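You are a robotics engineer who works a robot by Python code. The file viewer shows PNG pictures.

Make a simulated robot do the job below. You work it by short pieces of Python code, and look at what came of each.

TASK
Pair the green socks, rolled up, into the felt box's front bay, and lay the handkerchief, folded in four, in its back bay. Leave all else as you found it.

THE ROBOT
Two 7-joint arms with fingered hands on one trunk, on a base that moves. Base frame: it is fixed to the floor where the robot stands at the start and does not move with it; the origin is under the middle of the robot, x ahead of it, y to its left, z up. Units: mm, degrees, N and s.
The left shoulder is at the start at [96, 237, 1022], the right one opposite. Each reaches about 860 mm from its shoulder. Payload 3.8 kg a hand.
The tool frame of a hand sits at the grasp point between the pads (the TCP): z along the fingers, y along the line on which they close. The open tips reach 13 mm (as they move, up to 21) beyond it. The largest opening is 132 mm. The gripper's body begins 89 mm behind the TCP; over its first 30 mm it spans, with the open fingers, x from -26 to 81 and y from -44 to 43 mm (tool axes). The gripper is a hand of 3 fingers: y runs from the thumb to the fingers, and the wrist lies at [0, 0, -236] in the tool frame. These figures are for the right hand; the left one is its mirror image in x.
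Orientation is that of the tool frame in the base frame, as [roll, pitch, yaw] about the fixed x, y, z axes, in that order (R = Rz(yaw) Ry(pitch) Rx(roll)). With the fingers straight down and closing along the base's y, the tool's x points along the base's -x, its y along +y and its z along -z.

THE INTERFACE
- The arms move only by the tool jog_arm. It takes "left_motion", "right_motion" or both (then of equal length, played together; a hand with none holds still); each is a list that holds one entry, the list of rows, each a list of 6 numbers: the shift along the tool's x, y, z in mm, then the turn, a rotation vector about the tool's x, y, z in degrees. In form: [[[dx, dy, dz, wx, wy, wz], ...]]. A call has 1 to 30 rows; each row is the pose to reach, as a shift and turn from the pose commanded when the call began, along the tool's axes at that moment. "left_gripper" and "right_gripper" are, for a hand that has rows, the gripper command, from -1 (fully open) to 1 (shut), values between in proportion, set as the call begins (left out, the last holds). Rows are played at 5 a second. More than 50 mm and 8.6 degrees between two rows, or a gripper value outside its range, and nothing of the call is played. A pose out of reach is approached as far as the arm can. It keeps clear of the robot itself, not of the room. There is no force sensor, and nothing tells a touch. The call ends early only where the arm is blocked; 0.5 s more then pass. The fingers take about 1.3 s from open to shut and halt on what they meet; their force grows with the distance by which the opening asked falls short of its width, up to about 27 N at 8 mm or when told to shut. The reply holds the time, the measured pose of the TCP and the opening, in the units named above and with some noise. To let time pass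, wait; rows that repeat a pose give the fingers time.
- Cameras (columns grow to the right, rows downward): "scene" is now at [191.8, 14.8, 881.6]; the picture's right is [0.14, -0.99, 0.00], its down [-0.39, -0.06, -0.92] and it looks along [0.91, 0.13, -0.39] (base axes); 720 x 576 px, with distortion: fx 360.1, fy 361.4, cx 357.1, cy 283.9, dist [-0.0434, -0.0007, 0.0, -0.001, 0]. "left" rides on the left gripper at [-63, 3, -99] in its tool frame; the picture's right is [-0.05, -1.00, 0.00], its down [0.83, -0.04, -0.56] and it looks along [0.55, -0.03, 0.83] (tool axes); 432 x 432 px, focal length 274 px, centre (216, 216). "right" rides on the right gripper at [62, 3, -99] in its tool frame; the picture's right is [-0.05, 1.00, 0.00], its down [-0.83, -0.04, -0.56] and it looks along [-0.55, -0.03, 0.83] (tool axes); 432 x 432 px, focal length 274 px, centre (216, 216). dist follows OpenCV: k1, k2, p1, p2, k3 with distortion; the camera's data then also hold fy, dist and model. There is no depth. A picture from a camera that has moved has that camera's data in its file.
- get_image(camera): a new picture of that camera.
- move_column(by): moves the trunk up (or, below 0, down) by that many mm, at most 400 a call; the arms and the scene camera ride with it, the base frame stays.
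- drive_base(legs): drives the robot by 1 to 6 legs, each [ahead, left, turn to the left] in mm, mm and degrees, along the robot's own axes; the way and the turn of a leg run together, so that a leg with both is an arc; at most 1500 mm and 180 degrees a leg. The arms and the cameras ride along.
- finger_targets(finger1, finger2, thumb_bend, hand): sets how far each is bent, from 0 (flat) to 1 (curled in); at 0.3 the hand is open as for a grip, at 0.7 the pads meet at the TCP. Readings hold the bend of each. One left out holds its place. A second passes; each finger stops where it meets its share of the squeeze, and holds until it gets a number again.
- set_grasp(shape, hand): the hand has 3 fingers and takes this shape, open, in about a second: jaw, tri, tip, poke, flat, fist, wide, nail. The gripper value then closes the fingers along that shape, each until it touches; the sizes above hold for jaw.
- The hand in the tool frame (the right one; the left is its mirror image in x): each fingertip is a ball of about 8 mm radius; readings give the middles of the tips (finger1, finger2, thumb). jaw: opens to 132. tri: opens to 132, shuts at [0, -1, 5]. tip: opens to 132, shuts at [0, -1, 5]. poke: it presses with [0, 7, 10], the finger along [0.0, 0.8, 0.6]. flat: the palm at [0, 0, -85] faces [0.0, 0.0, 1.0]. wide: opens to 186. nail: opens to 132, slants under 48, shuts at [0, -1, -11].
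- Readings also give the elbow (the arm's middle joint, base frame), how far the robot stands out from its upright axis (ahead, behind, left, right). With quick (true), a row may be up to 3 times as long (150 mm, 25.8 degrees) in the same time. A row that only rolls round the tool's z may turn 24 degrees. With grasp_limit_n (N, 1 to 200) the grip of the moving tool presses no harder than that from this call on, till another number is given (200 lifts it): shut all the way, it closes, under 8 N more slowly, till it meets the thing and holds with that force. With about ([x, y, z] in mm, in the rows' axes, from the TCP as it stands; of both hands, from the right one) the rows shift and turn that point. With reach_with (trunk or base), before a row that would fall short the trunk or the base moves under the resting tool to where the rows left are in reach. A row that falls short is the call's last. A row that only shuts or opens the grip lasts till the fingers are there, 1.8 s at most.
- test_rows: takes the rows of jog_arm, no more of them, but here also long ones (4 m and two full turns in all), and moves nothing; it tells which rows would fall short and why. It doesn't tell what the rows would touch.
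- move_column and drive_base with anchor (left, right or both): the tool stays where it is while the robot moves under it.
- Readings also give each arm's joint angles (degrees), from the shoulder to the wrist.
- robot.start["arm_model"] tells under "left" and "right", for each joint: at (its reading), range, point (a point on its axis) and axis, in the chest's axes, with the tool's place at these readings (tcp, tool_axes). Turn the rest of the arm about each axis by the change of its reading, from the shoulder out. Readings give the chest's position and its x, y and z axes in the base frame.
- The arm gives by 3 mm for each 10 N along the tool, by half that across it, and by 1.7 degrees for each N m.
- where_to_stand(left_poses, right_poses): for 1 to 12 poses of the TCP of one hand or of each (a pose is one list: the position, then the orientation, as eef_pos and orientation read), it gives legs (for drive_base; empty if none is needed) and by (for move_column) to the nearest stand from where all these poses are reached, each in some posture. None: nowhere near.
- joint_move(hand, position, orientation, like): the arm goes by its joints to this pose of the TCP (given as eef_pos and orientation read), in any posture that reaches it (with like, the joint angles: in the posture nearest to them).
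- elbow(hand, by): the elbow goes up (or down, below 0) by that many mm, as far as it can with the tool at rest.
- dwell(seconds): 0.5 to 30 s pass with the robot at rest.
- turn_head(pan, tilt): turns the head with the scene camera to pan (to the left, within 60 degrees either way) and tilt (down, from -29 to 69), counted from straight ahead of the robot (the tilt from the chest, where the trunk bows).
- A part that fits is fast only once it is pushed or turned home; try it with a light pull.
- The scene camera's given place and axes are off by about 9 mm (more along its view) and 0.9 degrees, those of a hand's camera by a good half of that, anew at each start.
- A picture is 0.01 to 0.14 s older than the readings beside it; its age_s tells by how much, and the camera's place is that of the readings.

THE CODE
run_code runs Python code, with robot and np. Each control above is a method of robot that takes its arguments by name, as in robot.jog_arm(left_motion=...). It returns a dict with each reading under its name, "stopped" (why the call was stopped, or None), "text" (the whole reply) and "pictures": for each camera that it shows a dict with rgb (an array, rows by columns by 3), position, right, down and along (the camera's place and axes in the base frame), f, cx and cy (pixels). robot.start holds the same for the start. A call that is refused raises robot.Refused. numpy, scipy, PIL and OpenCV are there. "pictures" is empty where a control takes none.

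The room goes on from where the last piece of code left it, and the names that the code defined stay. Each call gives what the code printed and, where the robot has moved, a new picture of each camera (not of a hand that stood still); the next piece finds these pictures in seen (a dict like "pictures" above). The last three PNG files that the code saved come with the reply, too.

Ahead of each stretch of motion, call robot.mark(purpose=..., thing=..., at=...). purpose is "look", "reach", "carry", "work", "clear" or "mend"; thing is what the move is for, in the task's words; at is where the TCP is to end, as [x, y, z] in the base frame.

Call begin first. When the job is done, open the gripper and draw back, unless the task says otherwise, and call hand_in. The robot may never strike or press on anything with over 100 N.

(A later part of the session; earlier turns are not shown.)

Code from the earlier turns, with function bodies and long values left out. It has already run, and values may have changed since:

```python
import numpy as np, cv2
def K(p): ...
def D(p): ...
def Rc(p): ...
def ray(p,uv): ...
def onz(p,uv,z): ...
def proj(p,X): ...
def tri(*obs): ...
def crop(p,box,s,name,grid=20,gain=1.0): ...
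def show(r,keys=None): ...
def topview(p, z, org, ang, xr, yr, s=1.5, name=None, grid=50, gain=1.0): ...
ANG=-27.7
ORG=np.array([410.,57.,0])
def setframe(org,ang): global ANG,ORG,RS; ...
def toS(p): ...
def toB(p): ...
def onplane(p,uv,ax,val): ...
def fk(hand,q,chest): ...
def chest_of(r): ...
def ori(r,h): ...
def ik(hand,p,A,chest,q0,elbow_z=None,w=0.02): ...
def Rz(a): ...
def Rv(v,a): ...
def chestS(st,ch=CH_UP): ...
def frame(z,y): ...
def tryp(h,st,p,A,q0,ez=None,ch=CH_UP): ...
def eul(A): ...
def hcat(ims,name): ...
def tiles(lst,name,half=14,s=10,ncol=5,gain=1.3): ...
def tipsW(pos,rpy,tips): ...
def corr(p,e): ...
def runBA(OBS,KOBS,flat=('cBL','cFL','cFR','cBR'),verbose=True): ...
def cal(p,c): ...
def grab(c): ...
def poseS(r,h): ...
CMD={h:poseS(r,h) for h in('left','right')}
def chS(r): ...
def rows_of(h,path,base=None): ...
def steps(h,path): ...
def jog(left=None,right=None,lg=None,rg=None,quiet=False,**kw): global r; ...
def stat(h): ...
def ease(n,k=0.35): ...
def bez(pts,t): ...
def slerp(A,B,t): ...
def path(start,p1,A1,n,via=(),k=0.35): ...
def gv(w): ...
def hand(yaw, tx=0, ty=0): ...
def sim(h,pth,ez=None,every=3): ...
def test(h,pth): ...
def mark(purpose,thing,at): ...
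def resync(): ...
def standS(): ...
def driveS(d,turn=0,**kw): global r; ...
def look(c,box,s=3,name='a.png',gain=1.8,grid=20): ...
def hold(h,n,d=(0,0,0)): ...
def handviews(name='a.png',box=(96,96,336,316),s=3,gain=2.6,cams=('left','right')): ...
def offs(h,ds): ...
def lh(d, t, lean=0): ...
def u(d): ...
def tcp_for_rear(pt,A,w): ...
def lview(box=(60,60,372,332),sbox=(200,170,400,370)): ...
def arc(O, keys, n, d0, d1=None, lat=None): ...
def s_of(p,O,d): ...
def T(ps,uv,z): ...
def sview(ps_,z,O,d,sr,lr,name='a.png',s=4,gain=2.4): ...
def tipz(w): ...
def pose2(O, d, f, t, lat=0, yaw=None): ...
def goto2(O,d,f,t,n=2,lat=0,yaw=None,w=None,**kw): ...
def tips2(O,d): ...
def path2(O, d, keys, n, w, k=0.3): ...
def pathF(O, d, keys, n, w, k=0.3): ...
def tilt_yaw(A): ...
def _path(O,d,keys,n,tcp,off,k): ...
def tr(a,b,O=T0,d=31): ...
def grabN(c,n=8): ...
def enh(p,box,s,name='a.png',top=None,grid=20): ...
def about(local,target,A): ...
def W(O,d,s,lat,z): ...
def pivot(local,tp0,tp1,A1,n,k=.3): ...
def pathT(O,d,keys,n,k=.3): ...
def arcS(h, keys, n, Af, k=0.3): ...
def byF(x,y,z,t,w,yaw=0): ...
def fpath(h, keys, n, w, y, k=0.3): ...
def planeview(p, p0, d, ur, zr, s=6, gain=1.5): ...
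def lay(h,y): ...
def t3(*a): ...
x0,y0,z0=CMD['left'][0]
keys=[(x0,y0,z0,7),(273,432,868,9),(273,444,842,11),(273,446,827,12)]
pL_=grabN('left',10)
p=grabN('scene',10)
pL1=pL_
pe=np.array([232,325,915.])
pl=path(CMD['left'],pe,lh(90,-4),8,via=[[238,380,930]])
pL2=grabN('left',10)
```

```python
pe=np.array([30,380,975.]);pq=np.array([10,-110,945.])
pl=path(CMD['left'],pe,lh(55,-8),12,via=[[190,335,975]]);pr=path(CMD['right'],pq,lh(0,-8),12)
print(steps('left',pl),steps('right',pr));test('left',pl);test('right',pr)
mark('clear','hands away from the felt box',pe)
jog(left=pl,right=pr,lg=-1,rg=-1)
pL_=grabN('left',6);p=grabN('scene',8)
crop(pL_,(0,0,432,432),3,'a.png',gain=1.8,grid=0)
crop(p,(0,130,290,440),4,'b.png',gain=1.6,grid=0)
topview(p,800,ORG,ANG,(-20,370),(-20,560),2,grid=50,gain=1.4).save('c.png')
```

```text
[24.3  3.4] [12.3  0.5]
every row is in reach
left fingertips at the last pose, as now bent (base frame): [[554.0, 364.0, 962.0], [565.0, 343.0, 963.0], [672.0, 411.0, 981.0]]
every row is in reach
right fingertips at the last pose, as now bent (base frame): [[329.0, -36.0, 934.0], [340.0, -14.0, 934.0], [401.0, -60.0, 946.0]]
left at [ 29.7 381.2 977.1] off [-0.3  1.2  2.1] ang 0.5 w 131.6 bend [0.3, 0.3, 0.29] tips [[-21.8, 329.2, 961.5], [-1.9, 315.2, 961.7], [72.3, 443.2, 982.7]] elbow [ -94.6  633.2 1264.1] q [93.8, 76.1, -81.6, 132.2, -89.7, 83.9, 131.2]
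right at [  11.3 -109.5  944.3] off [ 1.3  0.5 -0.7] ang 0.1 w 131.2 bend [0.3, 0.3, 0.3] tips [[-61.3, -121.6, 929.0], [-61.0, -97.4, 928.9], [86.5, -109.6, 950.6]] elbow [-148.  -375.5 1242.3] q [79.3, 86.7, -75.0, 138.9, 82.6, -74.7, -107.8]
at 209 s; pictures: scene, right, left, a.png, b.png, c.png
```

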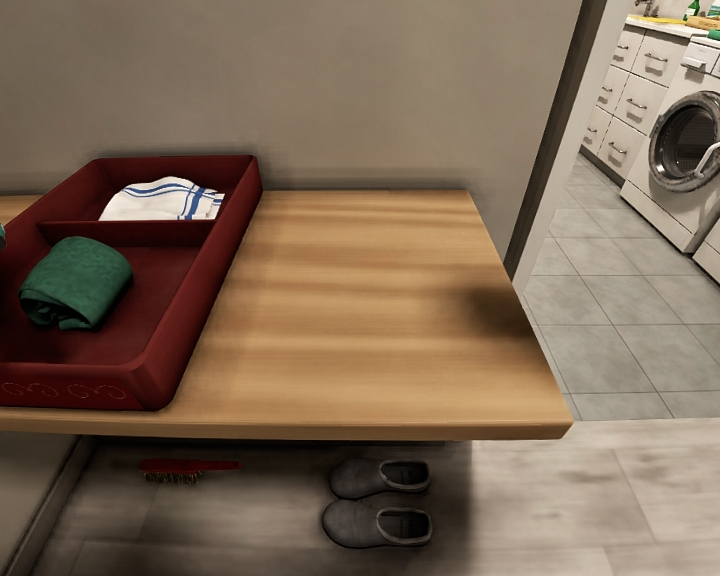

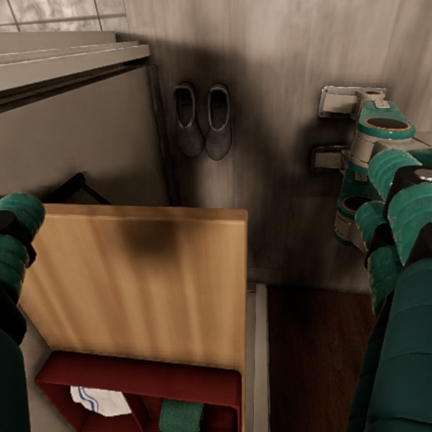

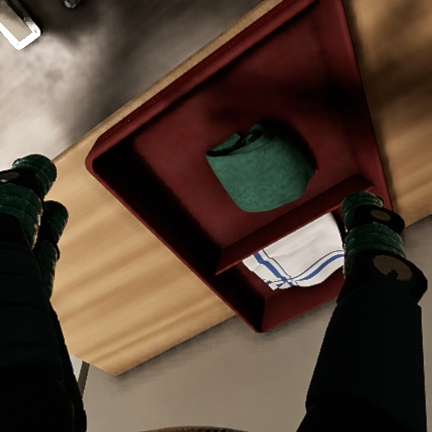

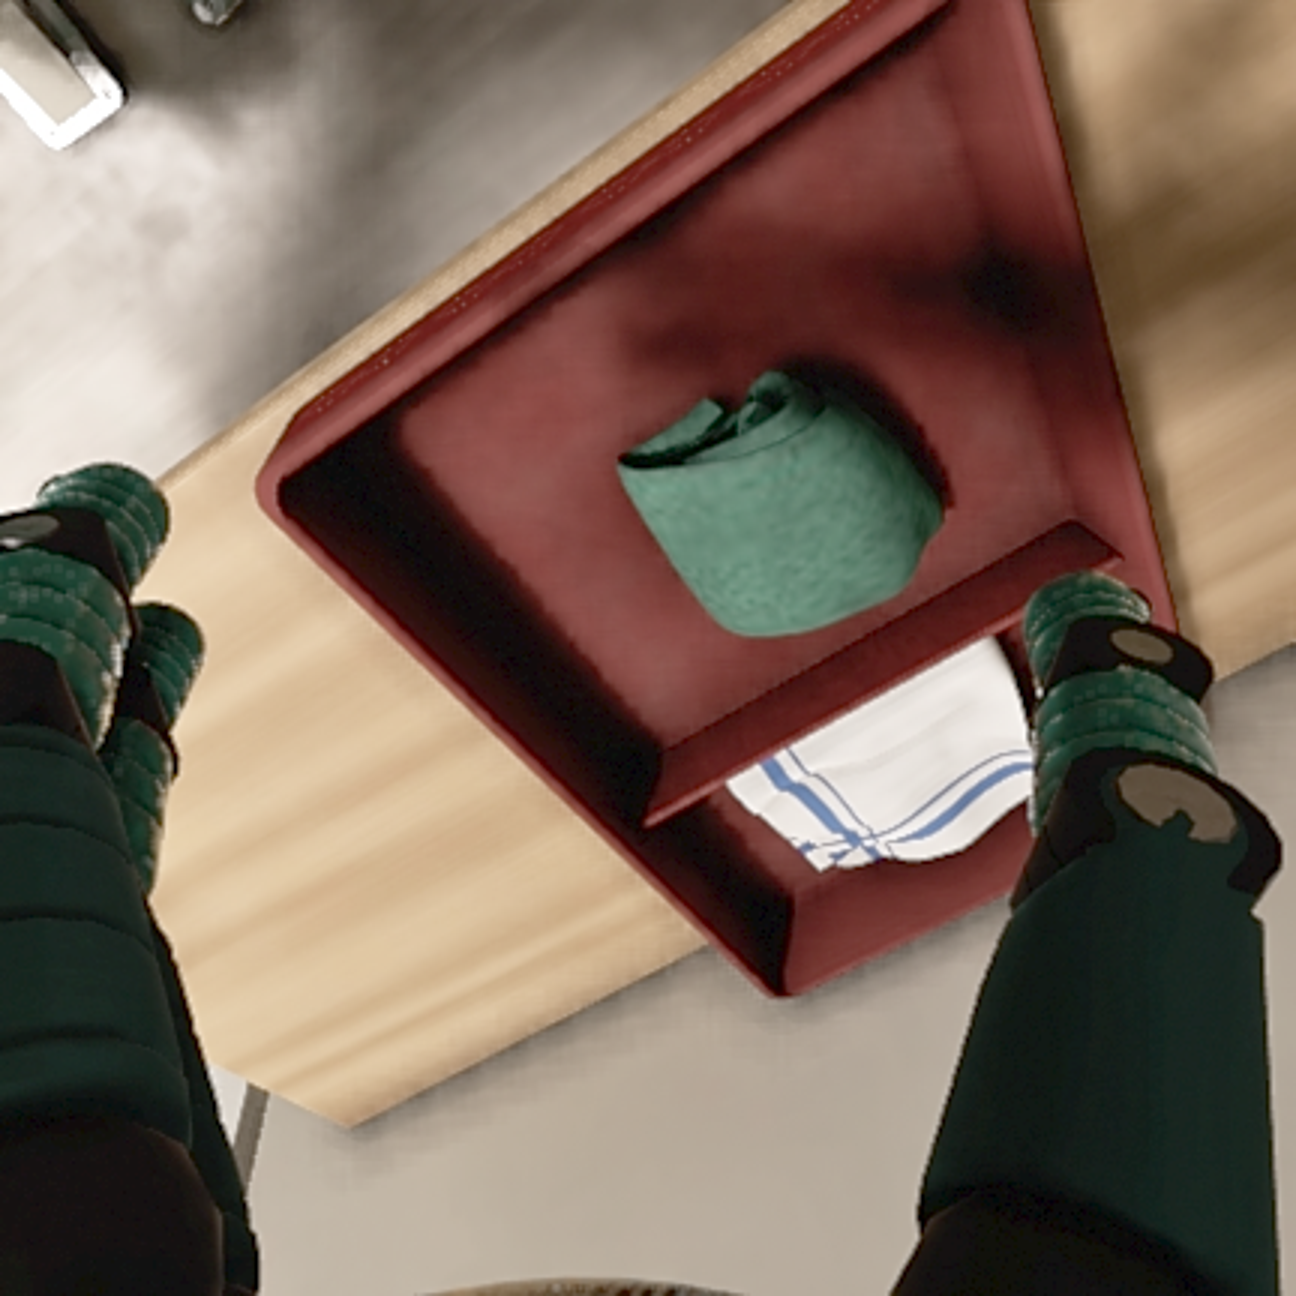

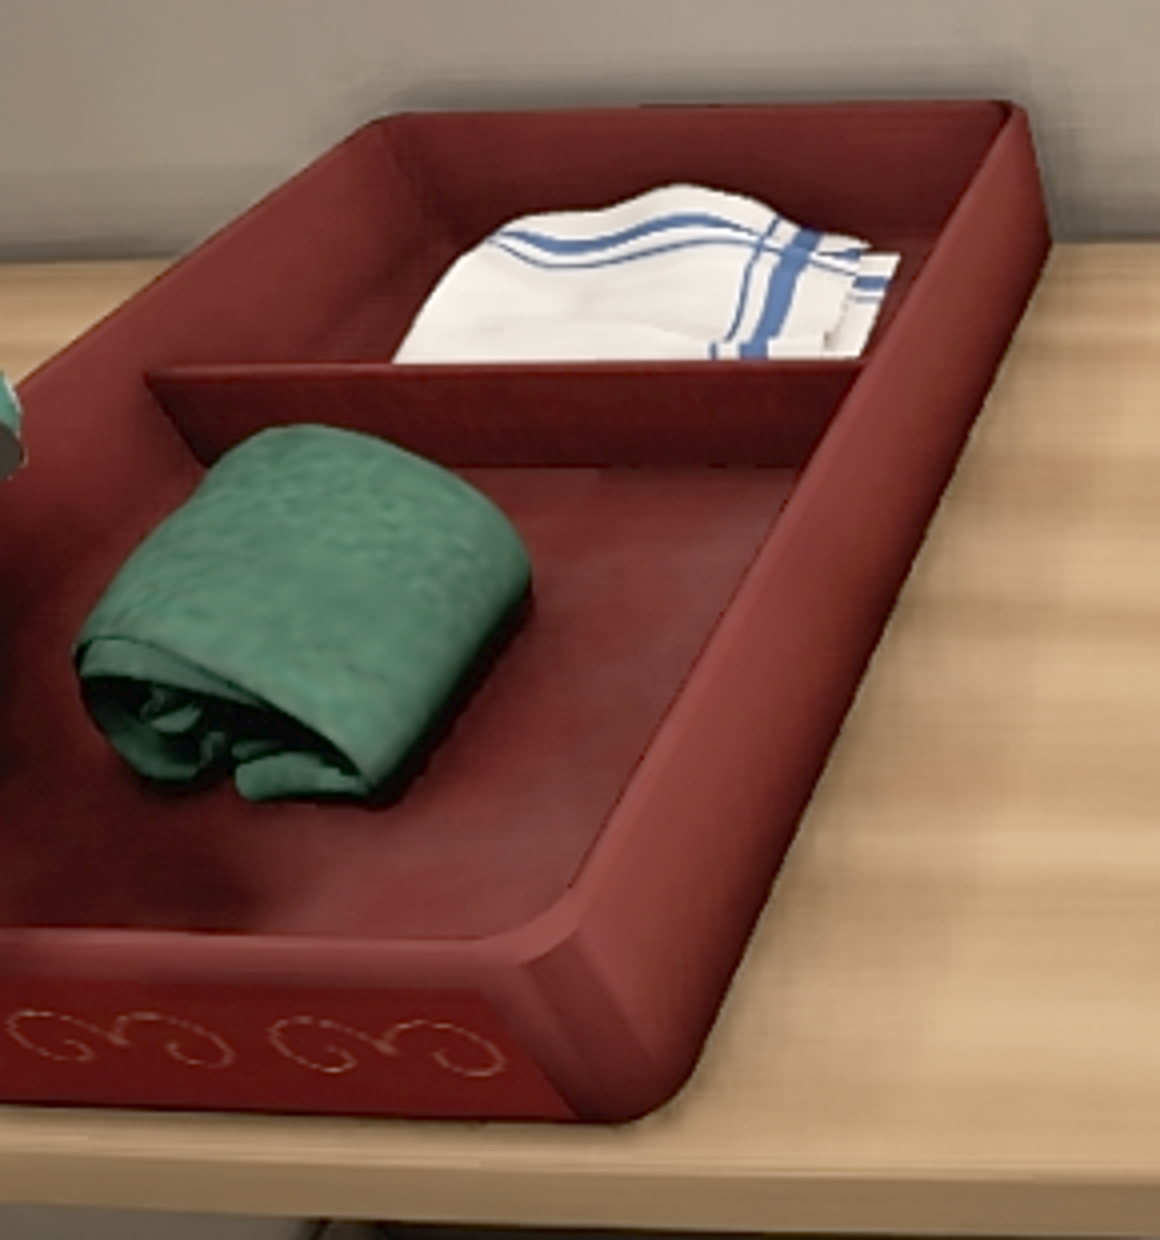

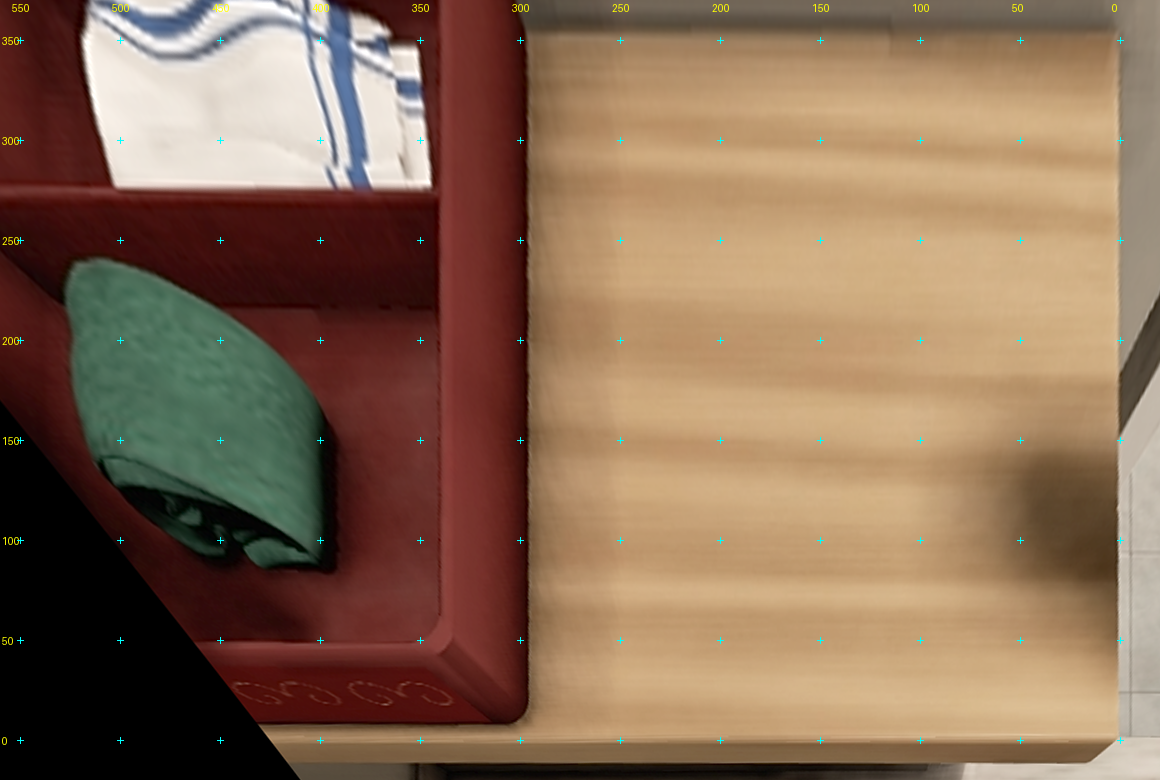

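Request:
hand_in()

```text
Handed in.
```

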